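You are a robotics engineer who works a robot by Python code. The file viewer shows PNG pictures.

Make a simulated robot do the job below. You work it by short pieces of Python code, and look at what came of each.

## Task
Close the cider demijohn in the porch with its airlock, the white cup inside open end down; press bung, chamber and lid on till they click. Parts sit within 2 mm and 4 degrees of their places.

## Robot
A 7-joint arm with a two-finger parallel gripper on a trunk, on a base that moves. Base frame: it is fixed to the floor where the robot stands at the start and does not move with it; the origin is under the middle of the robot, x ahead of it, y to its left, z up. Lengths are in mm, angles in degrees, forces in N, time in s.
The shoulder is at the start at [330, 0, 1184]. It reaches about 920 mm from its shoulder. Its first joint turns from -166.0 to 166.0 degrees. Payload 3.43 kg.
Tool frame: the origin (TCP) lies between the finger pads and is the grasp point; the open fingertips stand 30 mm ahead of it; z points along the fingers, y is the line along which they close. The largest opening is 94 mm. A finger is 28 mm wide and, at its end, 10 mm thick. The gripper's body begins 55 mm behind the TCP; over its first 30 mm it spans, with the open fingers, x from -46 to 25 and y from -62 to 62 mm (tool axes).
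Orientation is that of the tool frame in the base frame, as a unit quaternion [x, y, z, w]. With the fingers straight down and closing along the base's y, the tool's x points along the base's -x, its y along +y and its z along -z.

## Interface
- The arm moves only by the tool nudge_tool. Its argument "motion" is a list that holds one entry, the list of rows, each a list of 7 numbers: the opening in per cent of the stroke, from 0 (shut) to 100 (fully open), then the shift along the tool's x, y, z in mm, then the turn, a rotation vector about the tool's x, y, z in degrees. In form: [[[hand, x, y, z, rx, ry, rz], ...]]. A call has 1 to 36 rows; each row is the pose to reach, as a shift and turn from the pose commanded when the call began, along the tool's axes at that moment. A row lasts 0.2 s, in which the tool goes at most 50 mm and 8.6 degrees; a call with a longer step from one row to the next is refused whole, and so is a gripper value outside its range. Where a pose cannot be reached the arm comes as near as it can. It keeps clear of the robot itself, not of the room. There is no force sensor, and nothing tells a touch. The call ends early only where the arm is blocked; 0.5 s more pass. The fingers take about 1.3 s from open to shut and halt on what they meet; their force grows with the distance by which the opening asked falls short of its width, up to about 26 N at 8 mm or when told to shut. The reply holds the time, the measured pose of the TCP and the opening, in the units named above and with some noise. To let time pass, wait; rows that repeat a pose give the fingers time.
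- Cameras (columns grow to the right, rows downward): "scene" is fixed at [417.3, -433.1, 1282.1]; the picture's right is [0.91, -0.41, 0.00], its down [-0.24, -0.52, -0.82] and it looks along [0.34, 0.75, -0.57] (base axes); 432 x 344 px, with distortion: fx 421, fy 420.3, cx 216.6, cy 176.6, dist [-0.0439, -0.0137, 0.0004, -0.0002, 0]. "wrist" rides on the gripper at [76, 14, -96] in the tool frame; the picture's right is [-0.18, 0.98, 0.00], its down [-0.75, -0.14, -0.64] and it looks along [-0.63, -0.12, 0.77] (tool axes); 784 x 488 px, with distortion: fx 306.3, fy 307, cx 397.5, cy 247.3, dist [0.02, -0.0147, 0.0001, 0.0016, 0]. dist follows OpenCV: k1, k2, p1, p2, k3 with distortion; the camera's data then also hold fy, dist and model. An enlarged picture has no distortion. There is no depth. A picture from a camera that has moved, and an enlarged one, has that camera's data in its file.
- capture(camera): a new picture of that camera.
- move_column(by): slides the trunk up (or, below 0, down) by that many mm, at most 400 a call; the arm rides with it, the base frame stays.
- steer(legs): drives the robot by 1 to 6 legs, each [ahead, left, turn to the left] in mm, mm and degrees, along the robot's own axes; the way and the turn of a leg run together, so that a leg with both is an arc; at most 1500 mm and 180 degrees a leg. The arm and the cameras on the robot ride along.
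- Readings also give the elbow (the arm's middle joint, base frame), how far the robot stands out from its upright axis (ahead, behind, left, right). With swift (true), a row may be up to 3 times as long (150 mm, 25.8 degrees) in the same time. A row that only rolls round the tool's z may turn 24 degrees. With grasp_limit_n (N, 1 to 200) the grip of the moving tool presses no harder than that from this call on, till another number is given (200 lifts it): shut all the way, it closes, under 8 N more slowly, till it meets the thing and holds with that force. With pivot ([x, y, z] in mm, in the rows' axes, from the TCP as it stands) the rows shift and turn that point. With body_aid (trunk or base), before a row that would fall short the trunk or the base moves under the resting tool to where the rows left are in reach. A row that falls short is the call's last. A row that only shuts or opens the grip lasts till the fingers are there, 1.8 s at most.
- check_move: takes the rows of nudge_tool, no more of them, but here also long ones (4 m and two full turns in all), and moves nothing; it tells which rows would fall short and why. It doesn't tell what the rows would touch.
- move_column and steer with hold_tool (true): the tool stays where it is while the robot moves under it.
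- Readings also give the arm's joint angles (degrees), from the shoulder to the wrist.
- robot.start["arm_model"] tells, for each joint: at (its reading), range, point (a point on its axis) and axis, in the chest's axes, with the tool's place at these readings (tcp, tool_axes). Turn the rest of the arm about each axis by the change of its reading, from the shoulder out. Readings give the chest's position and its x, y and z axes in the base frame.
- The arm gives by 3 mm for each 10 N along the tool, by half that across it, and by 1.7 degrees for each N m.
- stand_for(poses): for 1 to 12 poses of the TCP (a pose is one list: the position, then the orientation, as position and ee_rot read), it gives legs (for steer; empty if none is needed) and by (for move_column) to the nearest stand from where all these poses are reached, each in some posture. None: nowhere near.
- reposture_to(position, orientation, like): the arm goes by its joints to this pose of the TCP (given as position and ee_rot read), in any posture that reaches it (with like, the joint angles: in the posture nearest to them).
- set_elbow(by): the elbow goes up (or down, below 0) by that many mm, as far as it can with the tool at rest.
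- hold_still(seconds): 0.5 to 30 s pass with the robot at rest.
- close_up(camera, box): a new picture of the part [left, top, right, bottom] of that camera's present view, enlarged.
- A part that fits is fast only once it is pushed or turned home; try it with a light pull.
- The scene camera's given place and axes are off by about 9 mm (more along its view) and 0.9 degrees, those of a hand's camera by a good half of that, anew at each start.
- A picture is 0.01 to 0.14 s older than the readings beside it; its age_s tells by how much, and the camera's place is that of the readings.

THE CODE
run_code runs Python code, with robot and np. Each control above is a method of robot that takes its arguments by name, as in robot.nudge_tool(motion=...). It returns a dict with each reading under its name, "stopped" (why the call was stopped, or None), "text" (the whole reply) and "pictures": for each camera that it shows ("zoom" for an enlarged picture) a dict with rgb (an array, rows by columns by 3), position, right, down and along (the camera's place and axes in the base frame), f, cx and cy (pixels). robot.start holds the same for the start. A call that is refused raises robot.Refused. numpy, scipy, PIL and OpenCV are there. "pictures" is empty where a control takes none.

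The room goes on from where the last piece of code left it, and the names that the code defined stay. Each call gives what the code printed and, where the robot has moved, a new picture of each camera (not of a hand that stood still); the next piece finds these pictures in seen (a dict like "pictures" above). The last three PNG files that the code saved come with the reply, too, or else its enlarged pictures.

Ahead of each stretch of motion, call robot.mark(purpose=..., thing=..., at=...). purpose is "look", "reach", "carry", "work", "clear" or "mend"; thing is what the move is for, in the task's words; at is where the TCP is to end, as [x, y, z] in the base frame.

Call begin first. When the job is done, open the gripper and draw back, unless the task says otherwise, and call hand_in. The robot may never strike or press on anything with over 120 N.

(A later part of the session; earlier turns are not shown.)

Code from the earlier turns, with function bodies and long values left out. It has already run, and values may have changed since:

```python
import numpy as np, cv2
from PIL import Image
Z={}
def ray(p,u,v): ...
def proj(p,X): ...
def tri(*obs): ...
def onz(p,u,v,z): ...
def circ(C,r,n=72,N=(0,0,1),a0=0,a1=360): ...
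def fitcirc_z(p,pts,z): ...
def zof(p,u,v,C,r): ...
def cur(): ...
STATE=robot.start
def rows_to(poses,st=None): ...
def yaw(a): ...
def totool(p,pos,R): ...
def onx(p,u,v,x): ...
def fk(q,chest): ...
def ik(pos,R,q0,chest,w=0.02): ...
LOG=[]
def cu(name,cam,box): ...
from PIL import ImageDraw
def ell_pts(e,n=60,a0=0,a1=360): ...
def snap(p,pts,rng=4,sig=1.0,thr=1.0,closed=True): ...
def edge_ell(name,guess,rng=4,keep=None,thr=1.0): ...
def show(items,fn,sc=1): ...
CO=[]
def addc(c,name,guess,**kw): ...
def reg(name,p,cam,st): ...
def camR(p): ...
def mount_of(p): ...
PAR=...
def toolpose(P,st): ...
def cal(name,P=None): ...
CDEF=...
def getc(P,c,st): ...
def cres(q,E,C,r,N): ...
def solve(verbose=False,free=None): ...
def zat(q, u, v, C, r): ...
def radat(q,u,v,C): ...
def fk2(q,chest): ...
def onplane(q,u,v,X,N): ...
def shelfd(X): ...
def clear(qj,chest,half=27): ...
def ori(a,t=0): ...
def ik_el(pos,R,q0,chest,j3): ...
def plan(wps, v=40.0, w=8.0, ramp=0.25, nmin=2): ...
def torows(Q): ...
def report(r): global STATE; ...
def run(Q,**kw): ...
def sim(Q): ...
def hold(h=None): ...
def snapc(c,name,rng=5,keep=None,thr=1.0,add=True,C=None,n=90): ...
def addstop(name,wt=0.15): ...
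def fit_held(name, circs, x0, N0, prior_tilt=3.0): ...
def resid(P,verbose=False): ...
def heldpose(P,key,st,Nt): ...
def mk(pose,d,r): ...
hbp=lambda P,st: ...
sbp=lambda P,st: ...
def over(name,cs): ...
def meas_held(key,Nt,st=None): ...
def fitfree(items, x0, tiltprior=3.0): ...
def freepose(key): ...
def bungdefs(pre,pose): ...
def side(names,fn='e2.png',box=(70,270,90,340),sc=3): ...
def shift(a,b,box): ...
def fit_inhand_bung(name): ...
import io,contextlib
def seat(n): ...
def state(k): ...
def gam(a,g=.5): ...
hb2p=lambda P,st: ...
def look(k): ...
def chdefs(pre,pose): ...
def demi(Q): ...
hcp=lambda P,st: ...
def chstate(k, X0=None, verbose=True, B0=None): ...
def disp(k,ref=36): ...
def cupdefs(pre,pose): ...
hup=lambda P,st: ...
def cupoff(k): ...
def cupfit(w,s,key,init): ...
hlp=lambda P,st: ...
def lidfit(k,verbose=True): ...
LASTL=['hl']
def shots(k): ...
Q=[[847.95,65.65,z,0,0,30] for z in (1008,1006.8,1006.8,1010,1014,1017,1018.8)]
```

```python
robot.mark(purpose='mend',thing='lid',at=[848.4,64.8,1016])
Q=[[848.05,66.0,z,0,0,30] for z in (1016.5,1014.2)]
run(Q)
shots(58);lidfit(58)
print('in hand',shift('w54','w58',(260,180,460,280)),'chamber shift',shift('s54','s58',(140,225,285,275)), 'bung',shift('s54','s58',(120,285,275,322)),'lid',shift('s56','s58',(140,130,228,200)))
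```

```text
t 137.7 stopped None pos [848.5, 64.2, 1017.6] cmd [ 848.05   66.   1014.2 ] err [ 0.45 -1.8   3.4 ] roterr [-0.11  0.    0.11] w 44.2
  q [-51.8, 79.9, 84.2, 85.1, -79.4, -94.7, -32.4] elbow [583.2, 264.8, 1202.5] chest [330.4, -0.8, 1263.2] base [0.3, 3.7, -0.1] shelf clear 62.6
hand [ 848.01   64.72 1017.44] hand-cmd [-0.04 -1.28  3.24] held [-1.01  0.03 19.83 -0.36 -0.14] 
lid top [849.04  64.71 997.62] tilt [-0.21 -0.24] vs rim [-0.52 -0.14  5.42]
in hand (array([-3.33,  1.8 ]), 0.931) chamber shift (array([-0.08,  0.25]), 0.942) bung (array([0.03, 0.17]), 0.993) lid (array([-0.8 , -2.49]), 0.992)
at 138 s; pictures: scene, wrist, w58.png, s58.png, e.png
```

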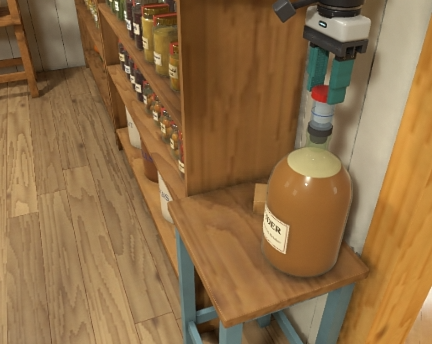

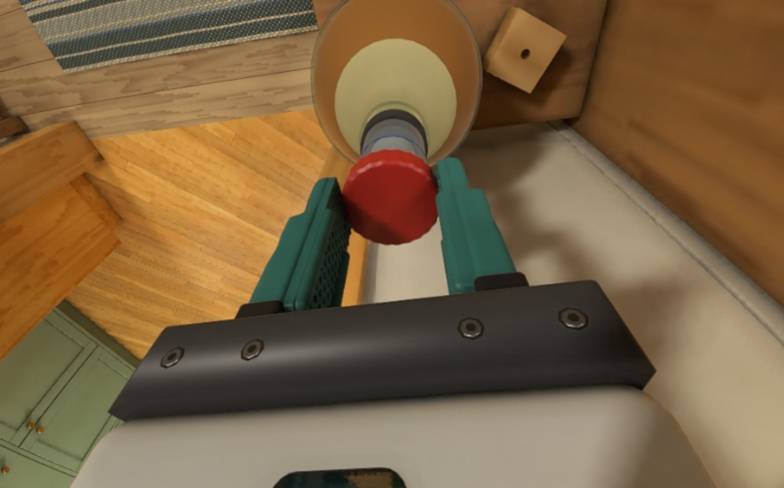

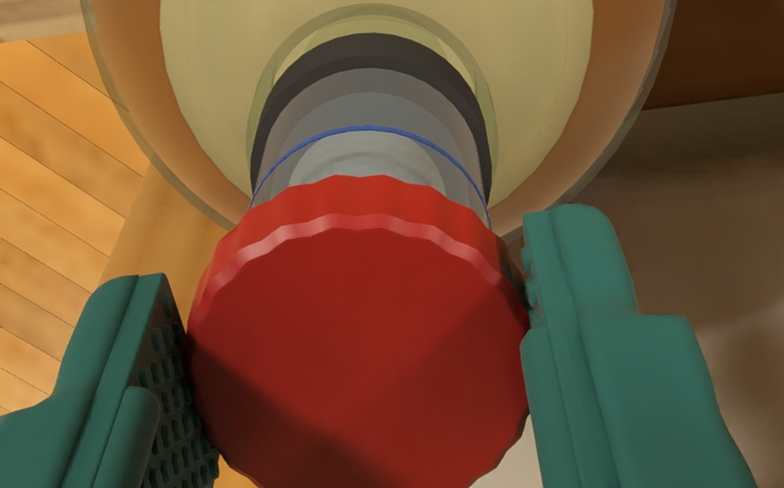

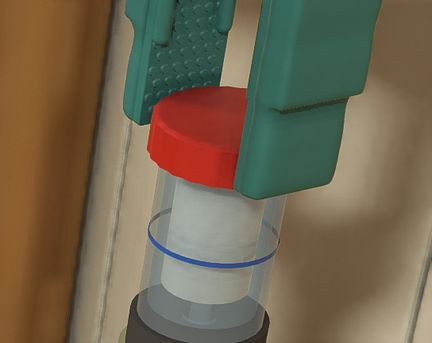

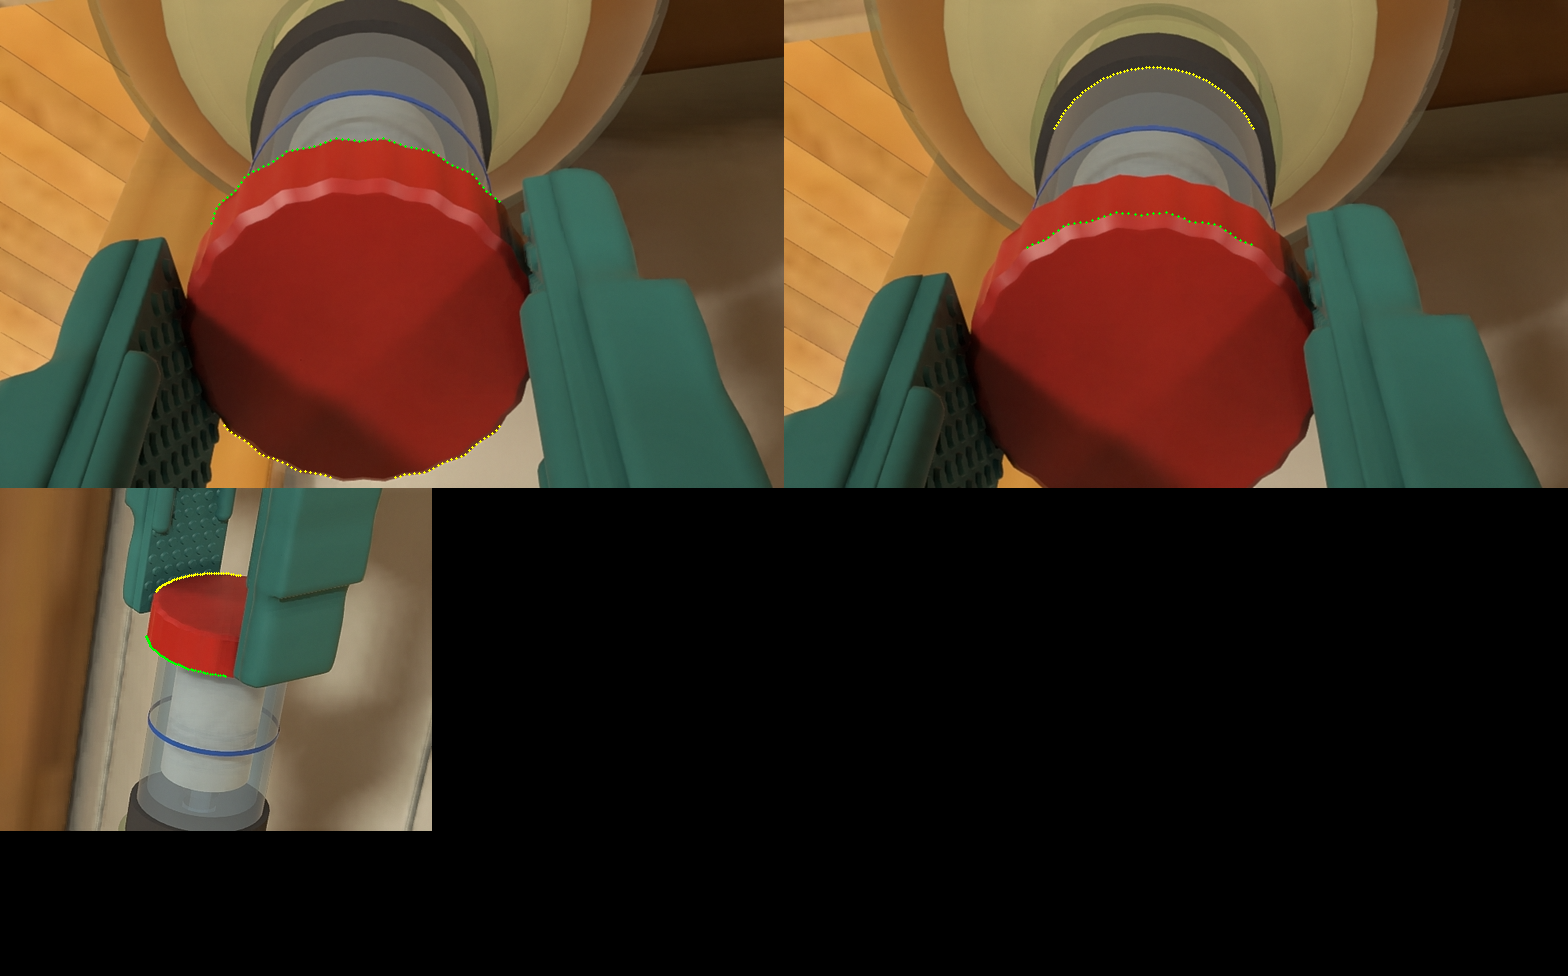

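```python
robot.mark(purpose='work',thing='lid',at=[848.4,64.8,1014])
Q=[[848.35,66.1,z,0,0,30] for z in (1011,1007,1004,1002)]
run(Q)
shots(59);lidfit(59)
print('in hand',shift('w54','w59',(260,180,460,280)),'chamber shift',shift('s54','s59',(140,225,285,275)), 'bung',shift('s54','s59',(120,285,275,322)),'lid',shift('s56','s59',(140,130,228,200)))
```

```text
t 138.8 stopped None pos [849.1, 66.1, 1012.3] cmd [ 848.35   66.1  1002.  ] err [ 0.75  0.   10.3 ] roterr [-0.23 -0.23  0.  ] w 44.4
  q [-51.9, 79.3, 84.3, 84.9, -78.8, -94.3, -32.0] elbow [587.6, 263.2, 1198.5] chest [330.1, 0.4, 1263.6] base [0.3, 3.7, -0.1] shelf clear 62.0
hand [ 848.21   65.29 1013.93] hand-cmd [-0.14 -0.81 11.93] held [-1.5   0.3  19.6   4.1  -5.26] 
lid top [849.83  65.48 994.34] tilt [-5.6   4.41] vs rim [0.27 0.63 2.15]
in hand (array([-5.53, 13.29]), 0.871) chamber shift (array([-0.1 ,  0.04]), 0.932) bung (array([-0.02,  0.27]), 0.986) lid (array([-0.28,  1.35]), 0.932)
at 139 s; pictures: scene, wrist, w59.png, s59.png, e.png
```

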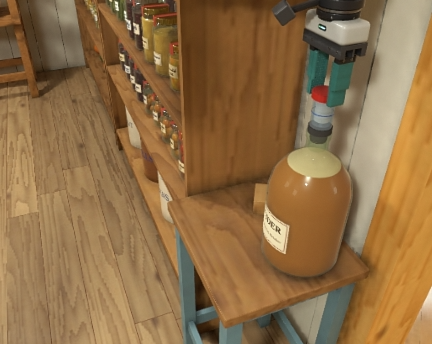

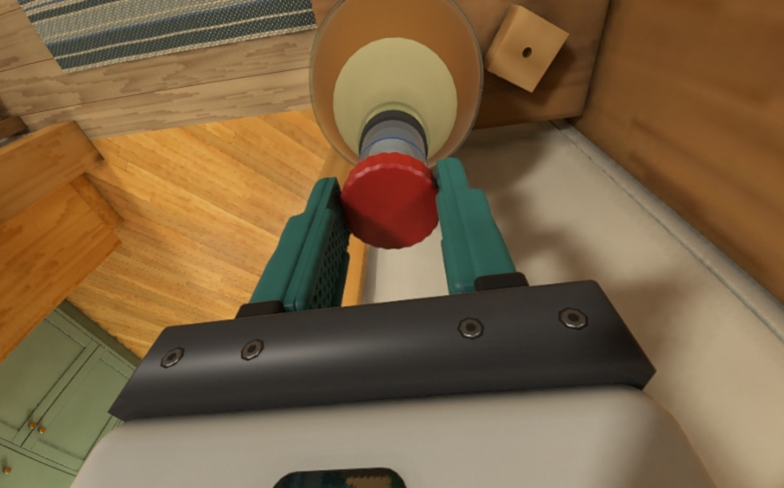

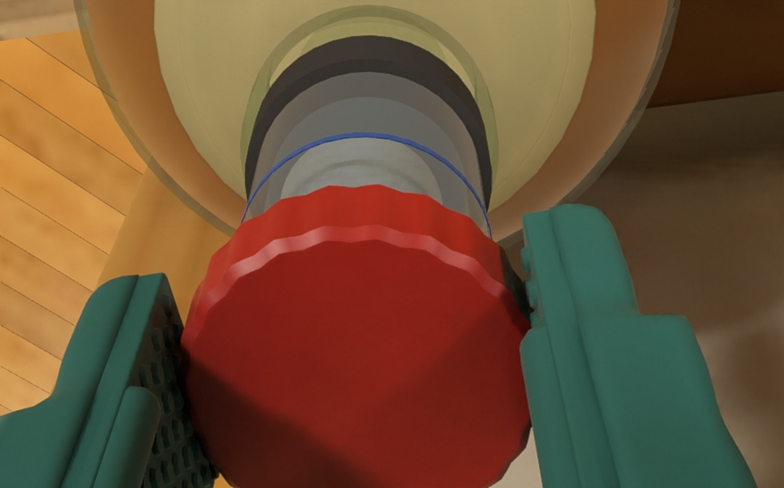

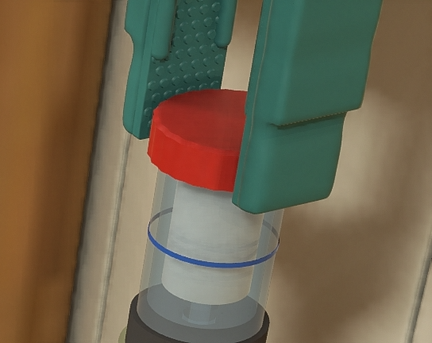

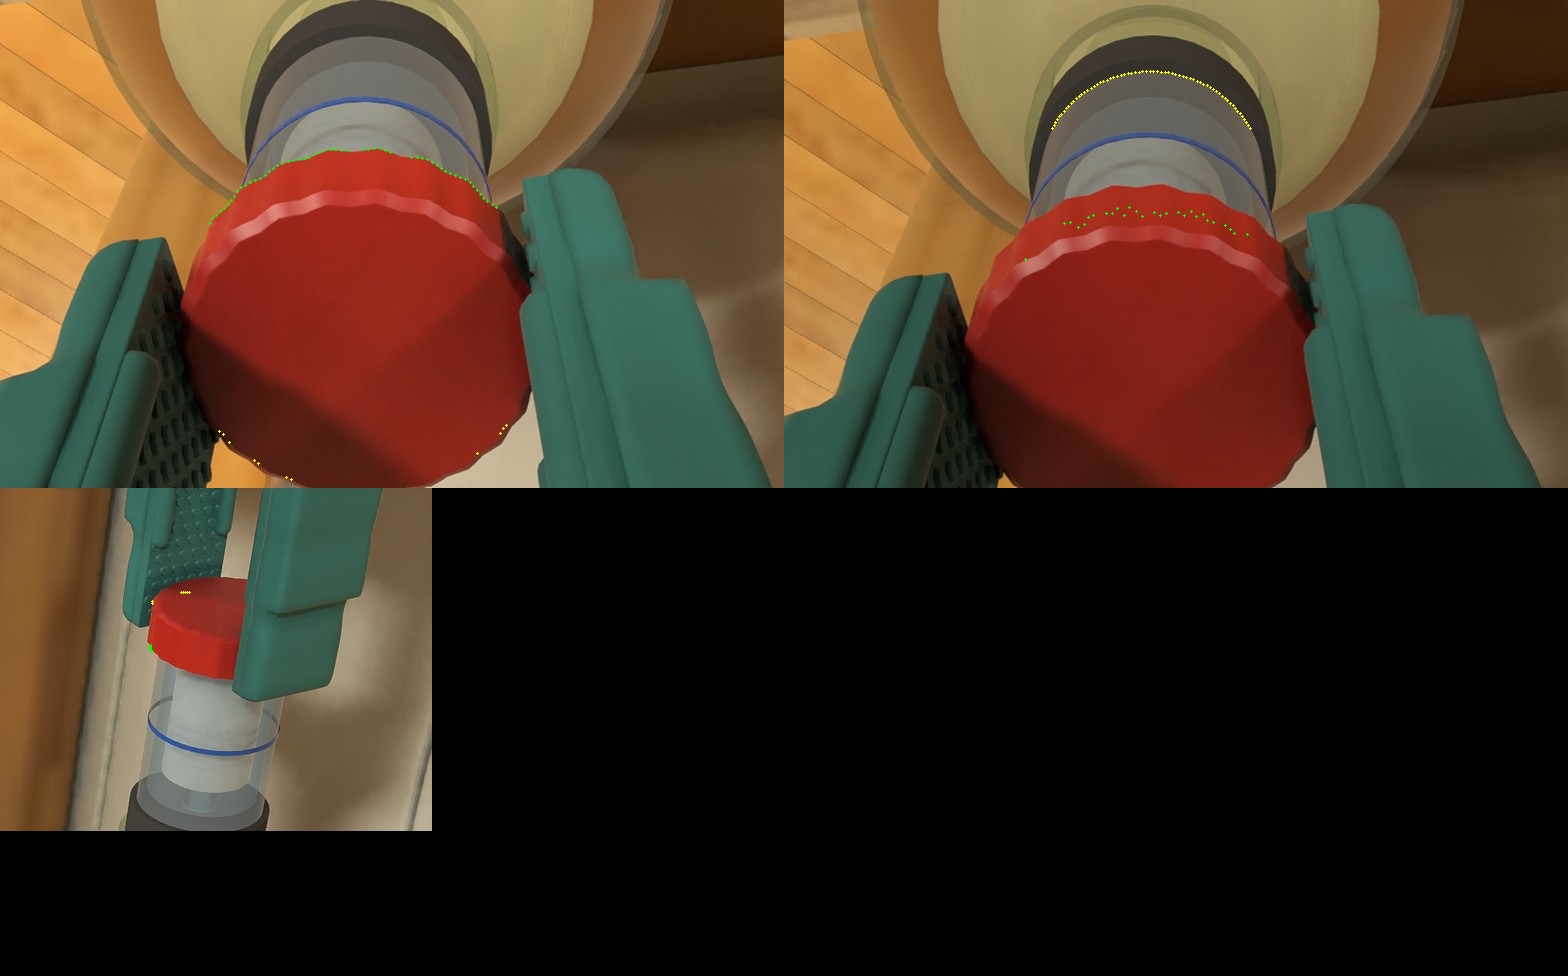

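```python
PAR['hl59']=np.array([-1.0,0,16.3,0,0]);PAR['d%s'%STATE['time_s']][:]=0
CO[:]=[x for x in CO if not x[0].startswith('hl59')]
lidfit(59)
side(['s56','s58','s59'],fn='e2.png',box=(70,230,130,290),sc=4)
```

```text
hand [ 848.61   65.04 1012.72] hand-cmd [ 0.26 -1.06 10.72] held [-0.75  0.05 16.18 -0.11 -0.14] 
lid top [849.46  65.03 996.55] tilt [-0.47  0.1 ] vs rim [-0.1   0.17  4.35]
at 139 s; pictures: e.png, e2.png
```

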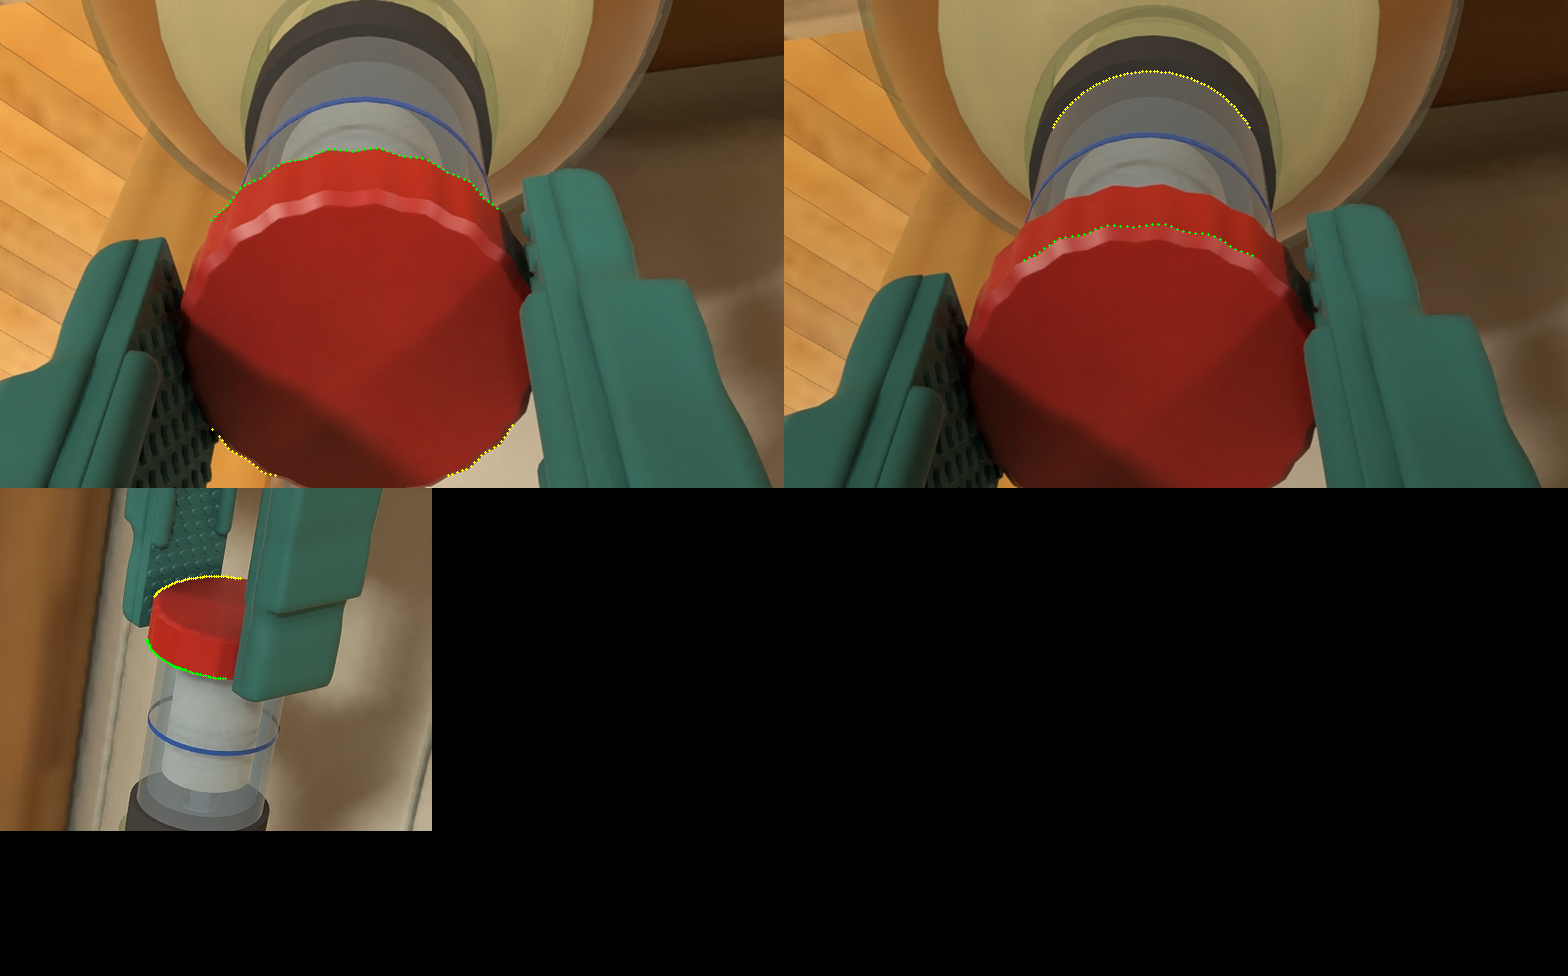

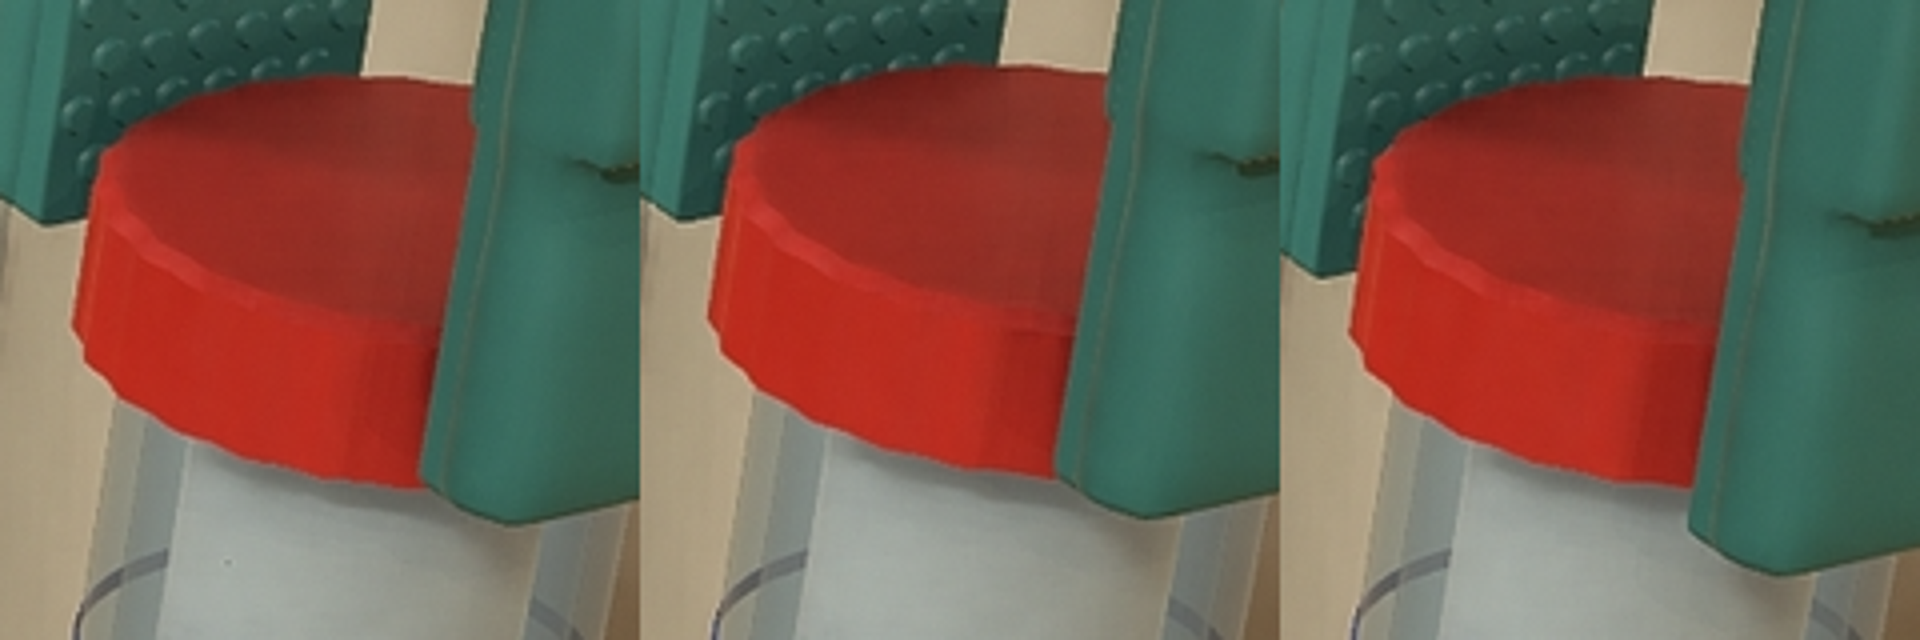

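```python
Q=[[848.35,66.1,z,0,0,30] for z in (1006,1010,1012,1012.7)]
run(Q)
shots(60);lidfit(60)
print('in hand',shift('w59','w60',(260,190,460,290)),'chamber shift',shift('s54','s60',(140,225,285,275)), 'bung',shift('s54','s60',(120,285,275,322)),'lid',shift('s59','s60',(140,145,225,200)))
```

```text
t 139.8 stopped None pos [849.3, 66.0, 1012.4] cmd [ 848.35   66.1  1012.7 ] err [ 0.95 -0.1  -0.3 ] roterr [ 0.   -0.11  0.  ] w 44.4
  q [-51.7, 79.3, 84.2, 84.9, -78.8, -94.7, -32.2] elbow [587.1, 265.3, 1199.0] chest [330.7, -0.4, 1263.0] base [0.3, 3.7, -0.1] shelf clear 62.8
hand [ 848.74   64.85 1012.79] hand-cmd [ 0.39 -1.25  0.09] held [-0.76  0.05 16.19 -0.1  -0.15] 
lid top [849.55  64.89 996.6 ] tilt [-0.3  -0.07] vs rim [-0.01  0.04  4.41]
in hand (array([-0.  , -0.01]), 0.998) chamber shift (array([0.17, 0.05]), 0.932) bung (array([0.04, 0.26]), 0.987) lid (array([0.69, 0.03]), 0.995)
at 140 s; pictures: scene, wrist, w60.png, s60.png, e.png
```

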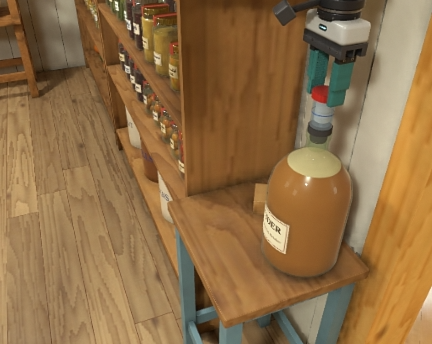

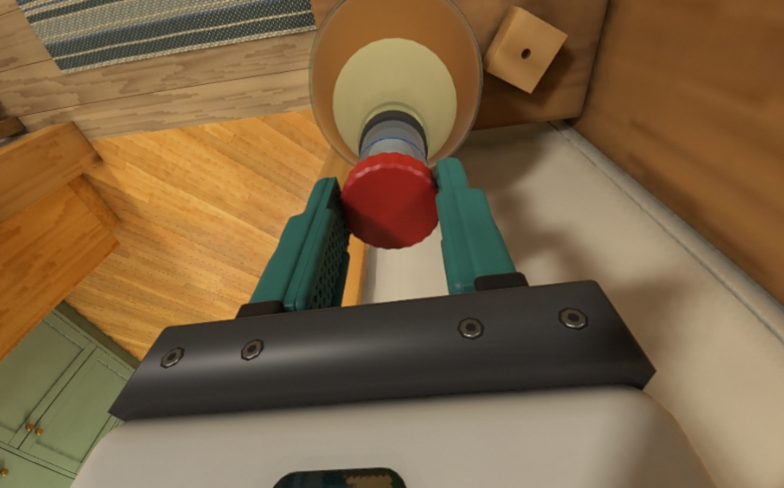

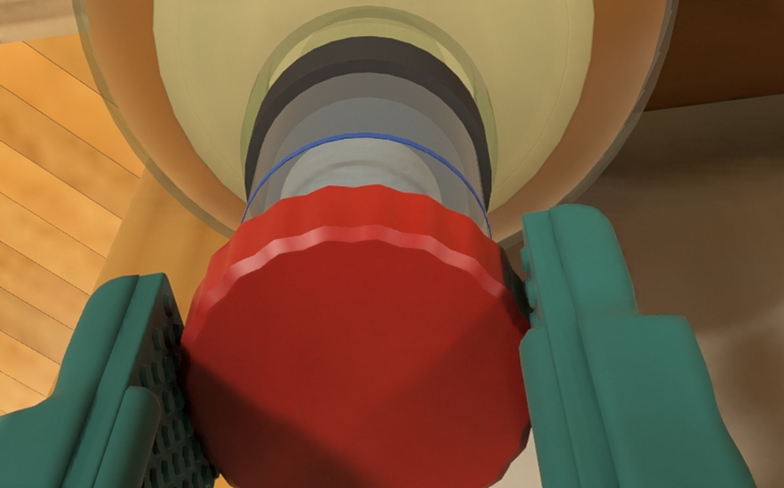

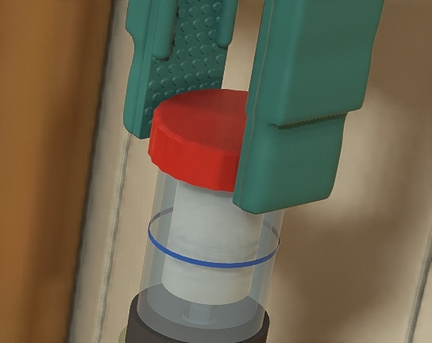

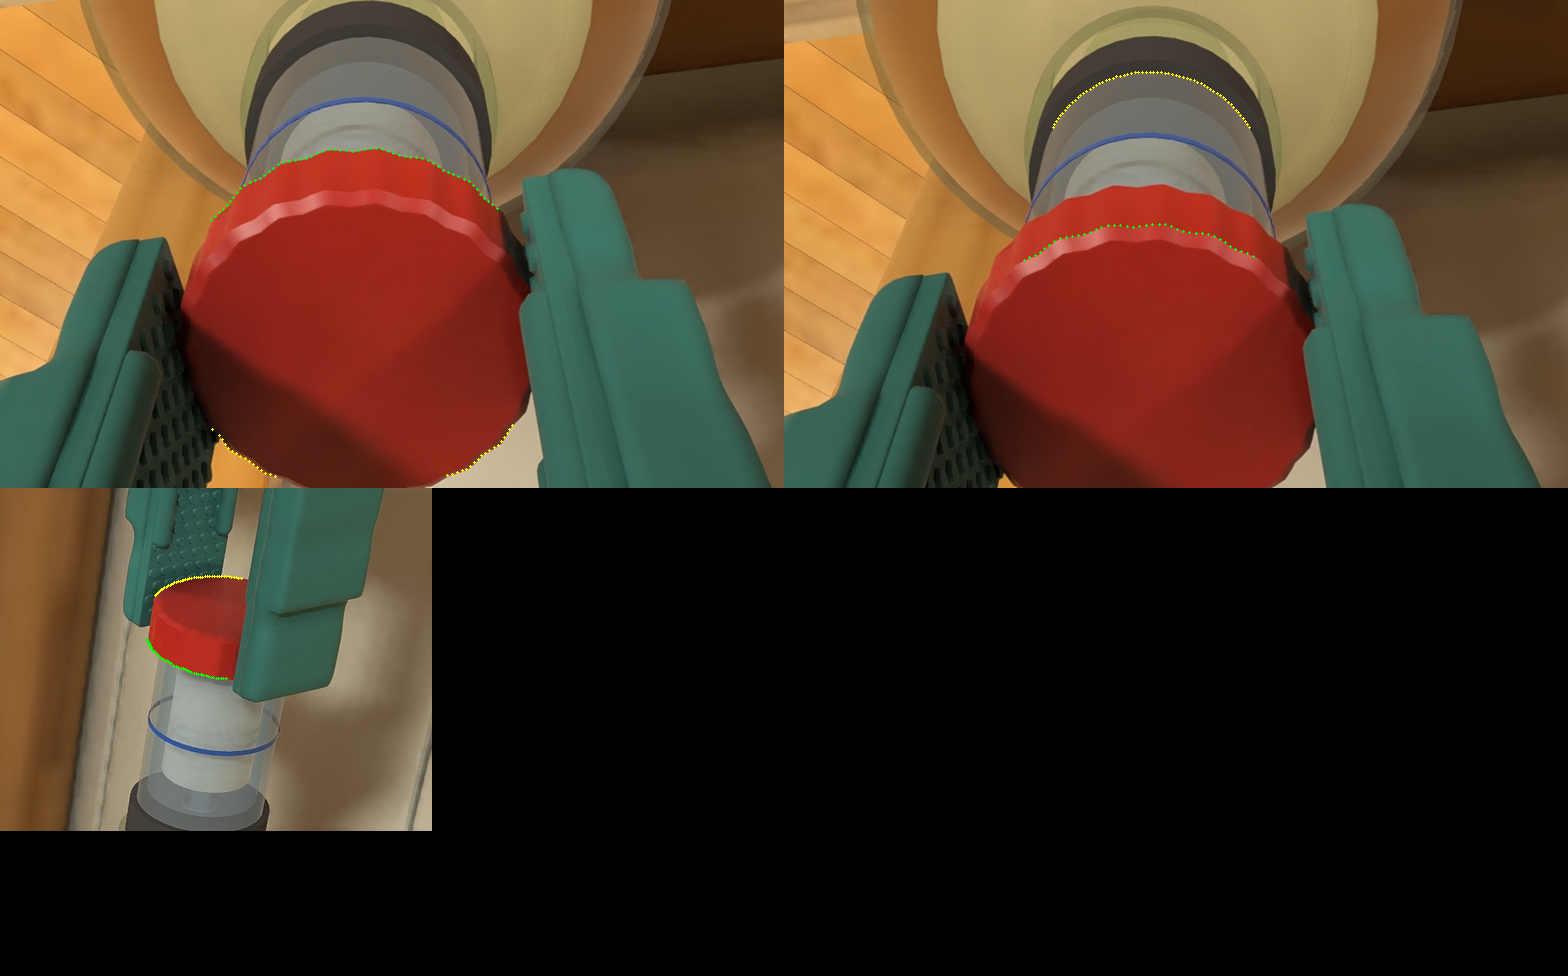

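```python
run([[848.35,66.1,z,0,0,30] for z in (1013.3,1013.8)])
shots(61);lidfit(61)
print('in hand',shift('w59','w61',(260,190,460,290)),'chamber shift',shift('s54','s61',(140,225,285,275)), 'bung',shift('s54','s61',(120,285,275,322)),'lid',shift('s59','s61',(140,145,225,200)))
```

```text
t 140.6 stopped None pos [848.8, 64.7, 1015.5] cmd [ 848.35   66.1  1013.8 ] err [ 0.45 -1.4   1.7 ] roterr [-0.11  0.    0.11] w 44.4
  q [-51.7, 79.5, 83.9, 84.9, -79.0, -95.0, -32.3] elbow [585.5, 263.5, 1200.7] chest [330.6, -0.5, 1263.3] base [0.3, 3.7, -0.1] shelf clear 62.6
hand [ 848.67   64.35 1016.1 ] hand-cmd [ 0.32 -1.75  2.3 ] held [-0.75  0.05 16.17 -0.08 -0.16] 
lid top [849.45  64.38 999.93] tilt [-0.23  0.  ] vs rim [-0.11 -0.47  7.74]
in hand (array([ 0.1 , -0.01]), 0.991) chamber shift (array([0.15, 0.08]), 0.946) bung (array([0.05, 0.26]), 0.988) lid (array([ 2.77, -9.96]), 0.993)
at 141 s; pictures: scene, wrist, w61.png, s61.png, e.png
```

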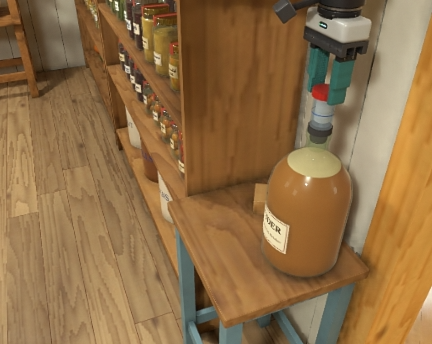

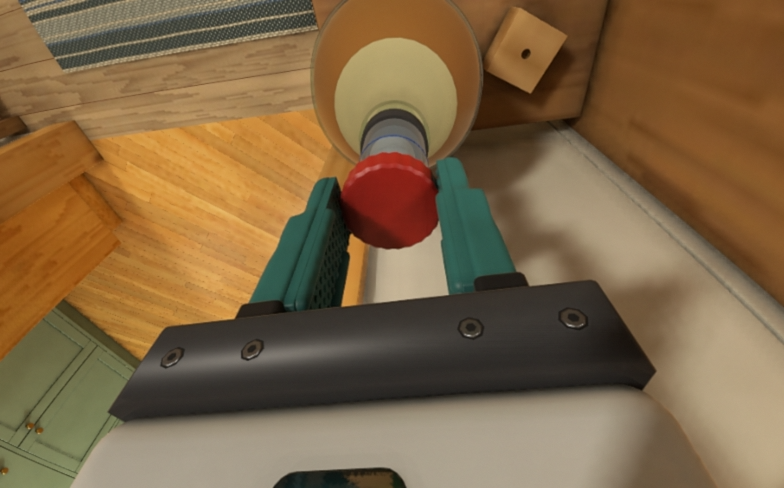

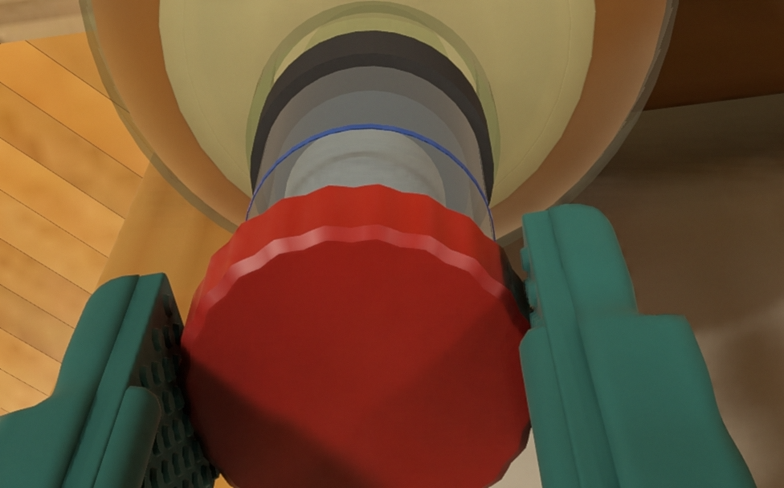

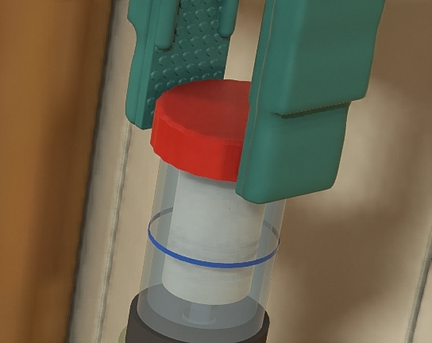

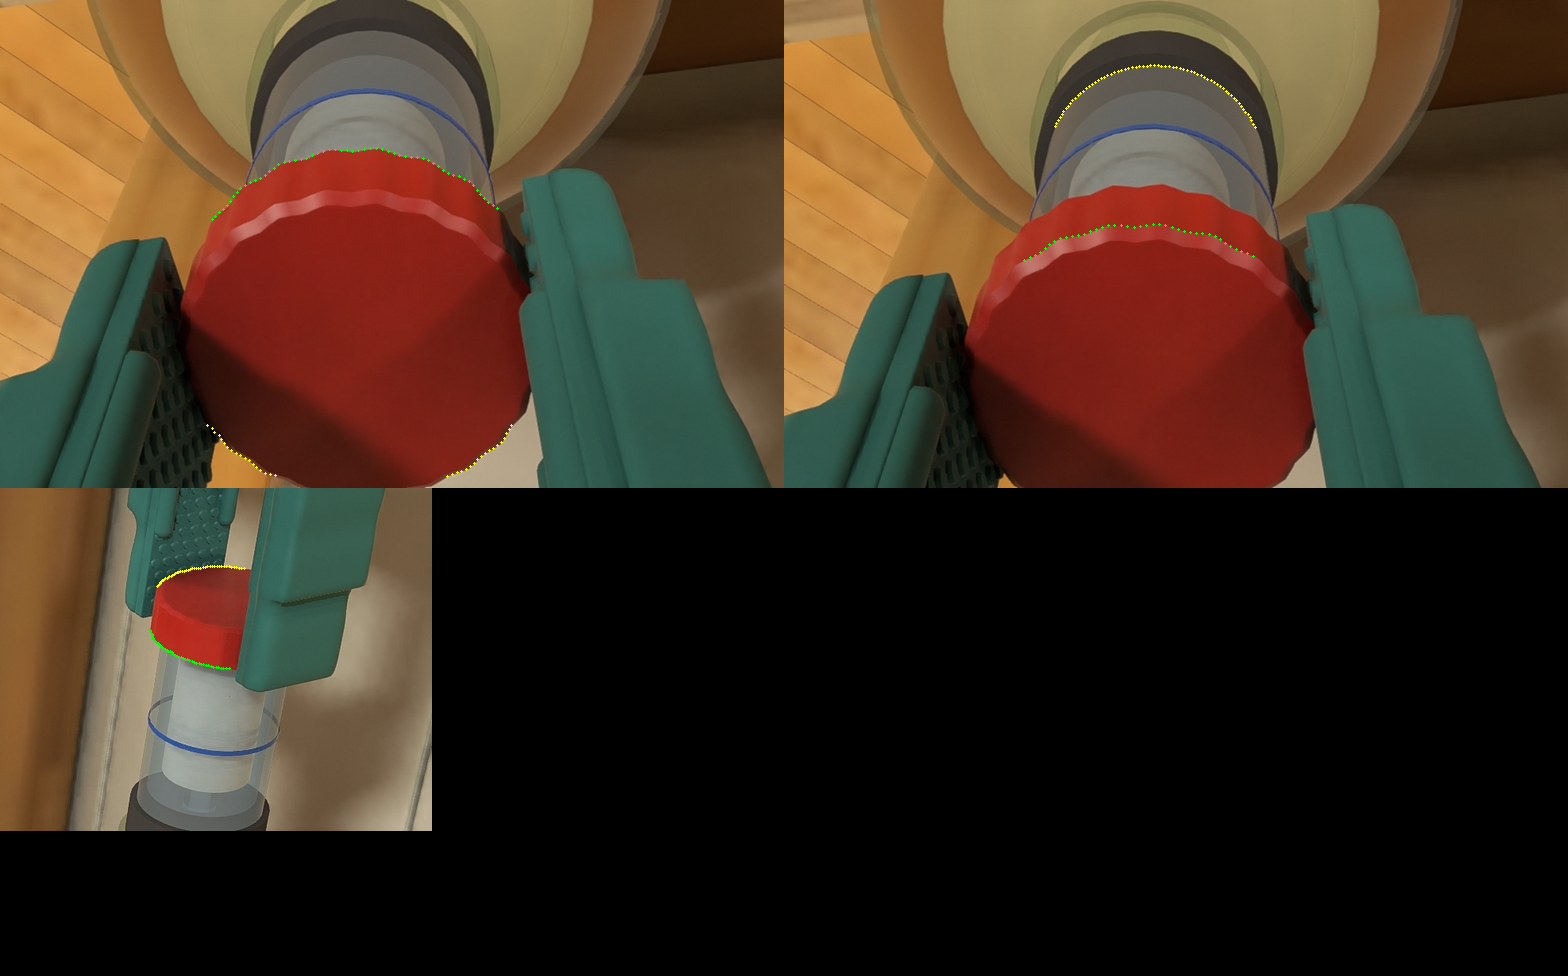

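```python
for r,c in LOG:
    e=np.array(r['position'])-c['p']
    print(r['time_s'],np.round(c['p'],1),'yaw',round(c['yaw']),'tilt',round(c['tilt'],1),'h',round(c['h']),'w',r['width'],'err',np.round(e,1),'chestz',r['chest position'][2])
print([(k,Z[k]['state']['time_s']) for k in Z if k.startswith('s')])
```

```text
Traceback (most recent call last):
  File "code100", line 2, in <module>
    for r,c in LOG:
        ^^^
ValueError: too many values to unpack (expected 2)
at 141 s; pictures: none, as the robot has not moved
```

```python
for x in LOG:
    if not isinstance(x,tuple): continue
    r,c=x
    e=np.array(r['position'])-c['p']
    print(r['time_s'],np.round(c['p'],1),'yaw',round(c['yaw']),'tilt',round(c.get('tilt',0),1),'h',round(c['h']),'w',r['width'],'err',np.round(e,1),'cz',r['chest position'][2])
print([(k,Z[k]['state']['time_s']) for k in Z if k.startswith('s') and 'state' in Z[k]])
```

```text
5.7 [734.  257.1 672.2] yaw 90 tilt -13.0 h 66 w 62.1 err [0.6 0.4 1.7] cz 1184.5
7.2 [733.7 257.5 668.6] yaw 90 tilt -13.0 h 0 w 38.3 err [0.8 0.5 1.2] cz 1184.5
11.4 [841.2  64.9 989.4] yaw 0 tilt -13.0 h 0 w 38.3 err [ 1.3 -2.  -0.1] cz 1182.1
12.2 [839.6  66.9 971.9] yaw 0 tilt -13.0 h 0 w 38.3 err [ 1.5 -1.4 -0.4] cz 1184.4
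13.8 [840.5  67.3 946.3] yaw 0 tilt -13.0 h 0 w 38.3 err [ 2.1 -0.8  5.5] cz 1184.7
15.8 [840.   66.8 955.1] yaw 0 tilt -13.0 h 0 w 38.3 err [ 1.8 -1.1  0.8] cz 1184.4
17.3 [847.9  66.3 954.3] yaw 0 tilt 0.0 h 54 w 51.1 err [-0.3 -0.3  0.1] cz 1182.8
19.4 [850.6  65.9 940.2] yaw 0 tilt 0.0 h 0 w 38.0 err [ 0.2  0.9 12.7] cz 1182.0
20.5 [850.6  65.9 954.7] yaw 0 tilt 0.0 h 0 w 38.0 err [ 1.6 -0.1  0.2] cz 1181.9
22.2 [850.1  65.7 937.6] yaw 0 tilt 0.0 h 0 w 38.2 err [ 1.7  0.2 12.5] cz 1183.8
23.8 [850.1  65.7 948.8] yaw 0 tilt 0.0 h 0 w 37.9 err [0.7 0.4 2.4] cz 1182.9
25.7 [850.1  65.7 954.8] yaw 0 tilt 0.0 h 0 w 38.7 err [ 0.1 -1.1  0. ] cz 1182.9
30.0 [849.8  65.6 943.8] yaw 0 tilt 0.0 h 17 w 15.7 err [ 1.3 -0.7 17.8] cz 1183.7
34.8 [849.8  65.7 954. ] yaw 0 tilt 0.0 h 0 w 38.5 err [0.8 1.1 0.7] cz 1182.7
35.7 [849.8  65.7 955.2] yaw 0 tilt 0.0 h 0 w 38.7 err [ 0.5 -1.1  0.4] cz 1182.7
37.3 [849.8  65.7 961.2] yaw 0 tilt 0.0 h 0 w 38.7 err [ 0.6 -2.4  0.2] cz 1182.7
41.5 [849.3  65.7 952.8] yaw 0 tilt 0.0 h 0 w 38.3 err [ 0.6 -0.8  1.8] cz 1185.2
43.2 [852.3  65.7 953.2] yaw 0 tilt 0.0 h 0 w 38.8 err [0.  0.7 0.7] cz 1185.3
44.8 [849.3  65.7 966. ] yaw 0 tilt 0.0 h 51 w 47.8 err [ 1.8 -0.6 -1.1] cz 1185.2
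48.1 [849.   65.9 935.2] yaw 0 tilt 0.0 h 17 w 15.7 err [ 2.6  0.  25.8] cz 1184.4
51.6 [850.3  69.7 954. ] yaw 0 tilt 0.0 h 47 w 44.2 err [ 2.1 -1.6 -0.3] cz 1183.9
52.5 [850.   66.1 954. ] yaw 0 tilt 0.0 h 47 w 43.8 err [ 3.   0.3 -1.1] cz 1186.3
54.9 [850.   66.1 957. ] yaw 0 tilt 0.0 h 0 w 38.6 err [1.  0.5 0.6] cz 1186.3
57.7 [849.8  65.8 975.5] yaw 0 tilt 0.0 h 0 w 38.2 err [ 2.1 -0.3 -0.9] cz 1181.3
61.2 [849.6  66.  951.8] yaw 0 tilt 0.0 h 0 w 38.2 err [ 1.3 -0.5  2.2] cz 1184.9
63.4 [849.6  66.  956.5] yaw 0 tilt 0.0 h 0 w 38.4 err [ 0.5  1.  -1.1] cz 1185.0
67.5 [850.5  65.9 954. ] yaw 0 tilt 0.0 h 48 w 45.2 err [ 0. -1.  0.] cz 1185.0
69.1 [850.5  65.9 954. ] yaw 0 tilt 0.0 h 0 w 38.5 err [-0.2 -0.   0. ] cz 1185.0
77.4 [849.3  65.9 970. ] yaw 0 tilt 0.0 h 17 w 15.7 err [ 0.6 -1.1  0.1] cz 1184.9
80.8 [865.7 225.3 725. ] yaw 0 tilt 0.0 h 60 w 56.0 err [-0.2 -2.5  0.6] cz 1183.1
82.0 [866.5 228.  725. ] yaw 0 tilt 0.0 h 0 w 36.9 err [ 0.2 -2.  -0.2] cz 1183.1
85.8 [ 849.6   66.2 1040. ] yaw 0 tilt 0.0 h 0 w 36.9 err [ 1.9 -1.9  0.2] cz 1181.4
88.1 [ 848.4   66.2 1000.3] yaw 0 tilt 0.0 h 0 w 36.9 err [ 0.8 -0.4 -0. ] cz 1182.3
89.2 [849.3  65.7 996.1] yaw 0 tilt 0.0 h 0 w 36.9 err [ 1.6 -0.8  1.6] cz 1182.3
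90.5 [849.3  65.7 990.5] yaw 0 tilt 0.0 h 0 w 36.9 err [1.  0.7 6.7] cz 1182.5
92.2 [849.3  65.7 999.2] yaw 0 tilt 0.0 h 0 w 36.9 err [1.2 0.8 0.1] cz 1182.3
93.6 [ 849.3   65.7 1001.5] yaw 0 tilt 0.0 h 0 w 36.9 err [0.1 0.7 0.2] cz 1182.3
94.9 [849.3  65.7 996.8] yaw 0 tilt 0.0 h 0 w 36.9 err [ 1.2 -0.2  0.9] cz 1182.4
97.0 [ 849.3   65.7 1000.6] yaw 0 tilt 0.0 h 48 w 45.1 err [ 0.5 -0.4  0.3] cz 1182.3
100.2 [848.6  66.1 954.2] yaw 0 tilt 0.0 h 0 w 38.7 err [ 0.4  0.4 -0.8] cz 1182.1
103.7 [849.2  65.7 954.4] yaw 95 tilt 0.0 h 0 w 41.5 err [ 1.2 -1.   0. ] cz 1181.6
104.8 [849.2  65.7 957.2] yaw 95 tilt 0.0 h 0 w 41.5 err [ 1.3  1.3 -1.8] cz 1181.6
105.7 [849.2  65.9 953.6] yaw 95 tilt 0.0 h 0 w 41.5 err [2.6 0.6 1.6] cz 1181.7
107.4 [849.2  65.9 944. ] yaw 95 tilt 0.0 h 0 w 40.8 err [ 0.9 -1.2  7.6] cz 1181.8
108.9 [849.2  65.9 954.8] yaw 95 tilt 0.0 h 0 w 40.8 err [ 1.  -1.3 -3.2] cz 1181.0
110.1 [849.2  65.9 952.4] yaw 95 tilt 0.0 h 56 w 52.7 err [ 1.2 -0.2  2. ] cz 1181.2
111.6 [ 849.2   65.9 1032.4] yaw 95 tilt 0.0 h 56 w 52.7 err [ 0.5 -0.7 -0.5] cz 1263.5
115.8 [666.3   9.1 684.6] yaw 0 tilt 0.0 h 46 w 43.4 err [ 0.2 -1.6 -0.7] cz 1264.3
117.5 [666.7  10.1 684.6] yaw 0 tilt 0.0 h 0 w 25.6 err [ 0.3 -1.3  0.6] cz 1264.3
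121.4 [ 849.3   65.9 1063. ] yaw 0 tilt 0.0 h 0 w 25.6 err [ 2.1 -2.5  0.4] cz 1262.7
123.4 [ 848.2   66.9 1023. ] yaw 0 tilt 0.0 h 0 w 25.6 err [ 2.8 -1.2  1.4] cz 1262.9
124.7 [ 848.6   66.1 1022.4] yaw 0 tilt 0.0 h 44 w 41.4 err [ 2.1 -0.3  0.6] cz 1262.8
128.4 [713.4  85.5 653.3] yaw 0 tilt 0.0 h 66 w 61.8 err [3.4 0.2 0.6] cz 1266.0
129.2 [711.   84.8 652.4] yaw 0 tilt 0.0 h 30 w 44.6 err [ 2.3 -0.4  1.2] cz 1264.6
133.1 [ 847.6   66.1 1036. ] yaw 0 tilt 0.0 h 30 w 44.6 err [ 0.2 -1.6  0.8] cz 1267.2
134.3 [ 848.3   66.2 1019. ] yaw 0 tilt 0.0 h 30 w 44.6 err [1.  0.8 1.6] cz 1267.2
135.4 [ 848.    65.6 1009.5] yaw 0 tilt 0.0 h 30 w 44.4 err [ 1.  -0.8  7.6] cz 1267.5
137.1 [ 848.    65.6 1018.8] yaw 0 tilt 0.0 h 30 w 44.2 err [ 1.1 -1.   1.8] cz 1263.0
137.7 [ 848.    66.  1014.2] yaw 0 tilt 0.0 h 30 w 44.2 err [ 0.5 -1.8  3.4] cz 1263.2
138.8 [ 848.4   66.1 1002. ] yaw 0 tilt 0.0 h 30 w 44.4 err [ 0.8  0.  10.3] cz 1263.6
139.8 [ 848.4   66.1 1012.7] yaw 0 tilt 0.0 h 30 w 44.4 err [ 0.9 -0.1 -0.3] cz 1263.0
140.6 [ 848.4   66.1 1013.8] yaw 0 tilt 0.0 h 30 w 44.4 err [ 0.4 -1.4  1.7] cz 1263.3
[('s_all', 0.0), ('s_ch', 0.0), ('s_bung', 0.0), ('s_lid', 0.0), ('s_neck', 0.0), ('s_grip', 0.0), ('s1_grip', 3.6), ('s1_ch', 3.6), ('s1_wrist', 3.6), ('s2_bung', 5.7), ('s3_bung', 7.2), ('s4', 11.4), ('s5', 12.2), ('s6', 13.8), ('s7', 15.8), ('s8', 17.3), ('s9', 19.4), ('s10', 20.5), ('s11', 22.2), ('s12', 23.8), ('s13', 25.7), ('s14', 30.0), ('s15', 34.8), ('s16', 35.7), ('s17', 37.3), ('s18', 41.5), ('s19', 43.2), ('s20', 44.8), ('s21', 48.1), ('s22', 51.6), ('s23', 52.5), ('s24', 54.9), ('s24z', 54.9), ('s25', 57.7), ('s26', 61.2), ('s27', 63.4), ('s28', 67.5), ('s29', 69.1), ('s30', 77.4), ('s33', 85.8), ('s33b', 85.8), ('s33c', 85.8), ('s34', 88.1), ('s34c', 88.1), ('s35',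 89.2), ('s36', 90.5), ('s37', 92.2), ('s38', 93.6), ('s39', 94.9), ('s40', 97.0), ('s41', 100.2), ('s42', 103.7), ('s43', 104.8), ('s44', 107.4), ('s45', 108.9), ('s45cup', 108.9), ('s46', 111.6), ('s47', 115.8), ('s48', 121.4), ('s49', 123.4), ('s50', 124.7), ('s51', 128.4), ('s54', 133.1), ('s55', 134.3), ('s56', 135.4), ('s57', 137.1), ('s58', 137.7), ('s59', 138.8), ('s60', 139.8), ('s61', 140.6)]
at 141 s; pictures: none, as the robot has not moved
```

```python
cu('s61n','scene',[284,105,356,162])
def rect(name,ref='s61n'):
    p=Z[name];q=Z[ref];H,W=q['rgb'].shape[:2]
    uu,vv=np.meshgrid(np.arange(W),np.arange(H))
    D=np.array(q['along'])+((uu-q['cx'])/q['f'])[...,None]*np.array(q['right'])+((vv-q['cy'])/q['f'])[...,None]*np.array(q['down'])
    z=D@np.array(p['along']);u=p['cx']+p['f']*(D@np.array(p['right']))/z;v=p['cy']+p['f']*(D@np.array(p['down']))/z
    return cv2.remap(p['rgb'],u.astype(np.float32),v.astype(np.float32),cv2.INTER_CUBIC)
names=['s6','s7','s9','s10','s12','s13','s14','s15','s16','s21','s26','s27','s30','s35','s36','s37','s39','s40','s41','s42','s43','s44','s45','s46','s51','s59','s61n']
ims=[]
for n in names:
    a=rect(n);Z['r_'+n]=dict(rgb=a)
    im=Image.fromarray(a[60:270,130:290]).resize((240,315));ImageDraw.Draw(im).text((3,3),n+' '+str(Z[n]['state']['time_s']),fill='yellow');ims.append(np.array(im))
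o=np.vstack([np.hstack(ims[i:i+9]) for i in (0,9,18)]);Image.fromarray(o).save('e.png')
```

```text
at 141 s; pictures: s61n.png
```

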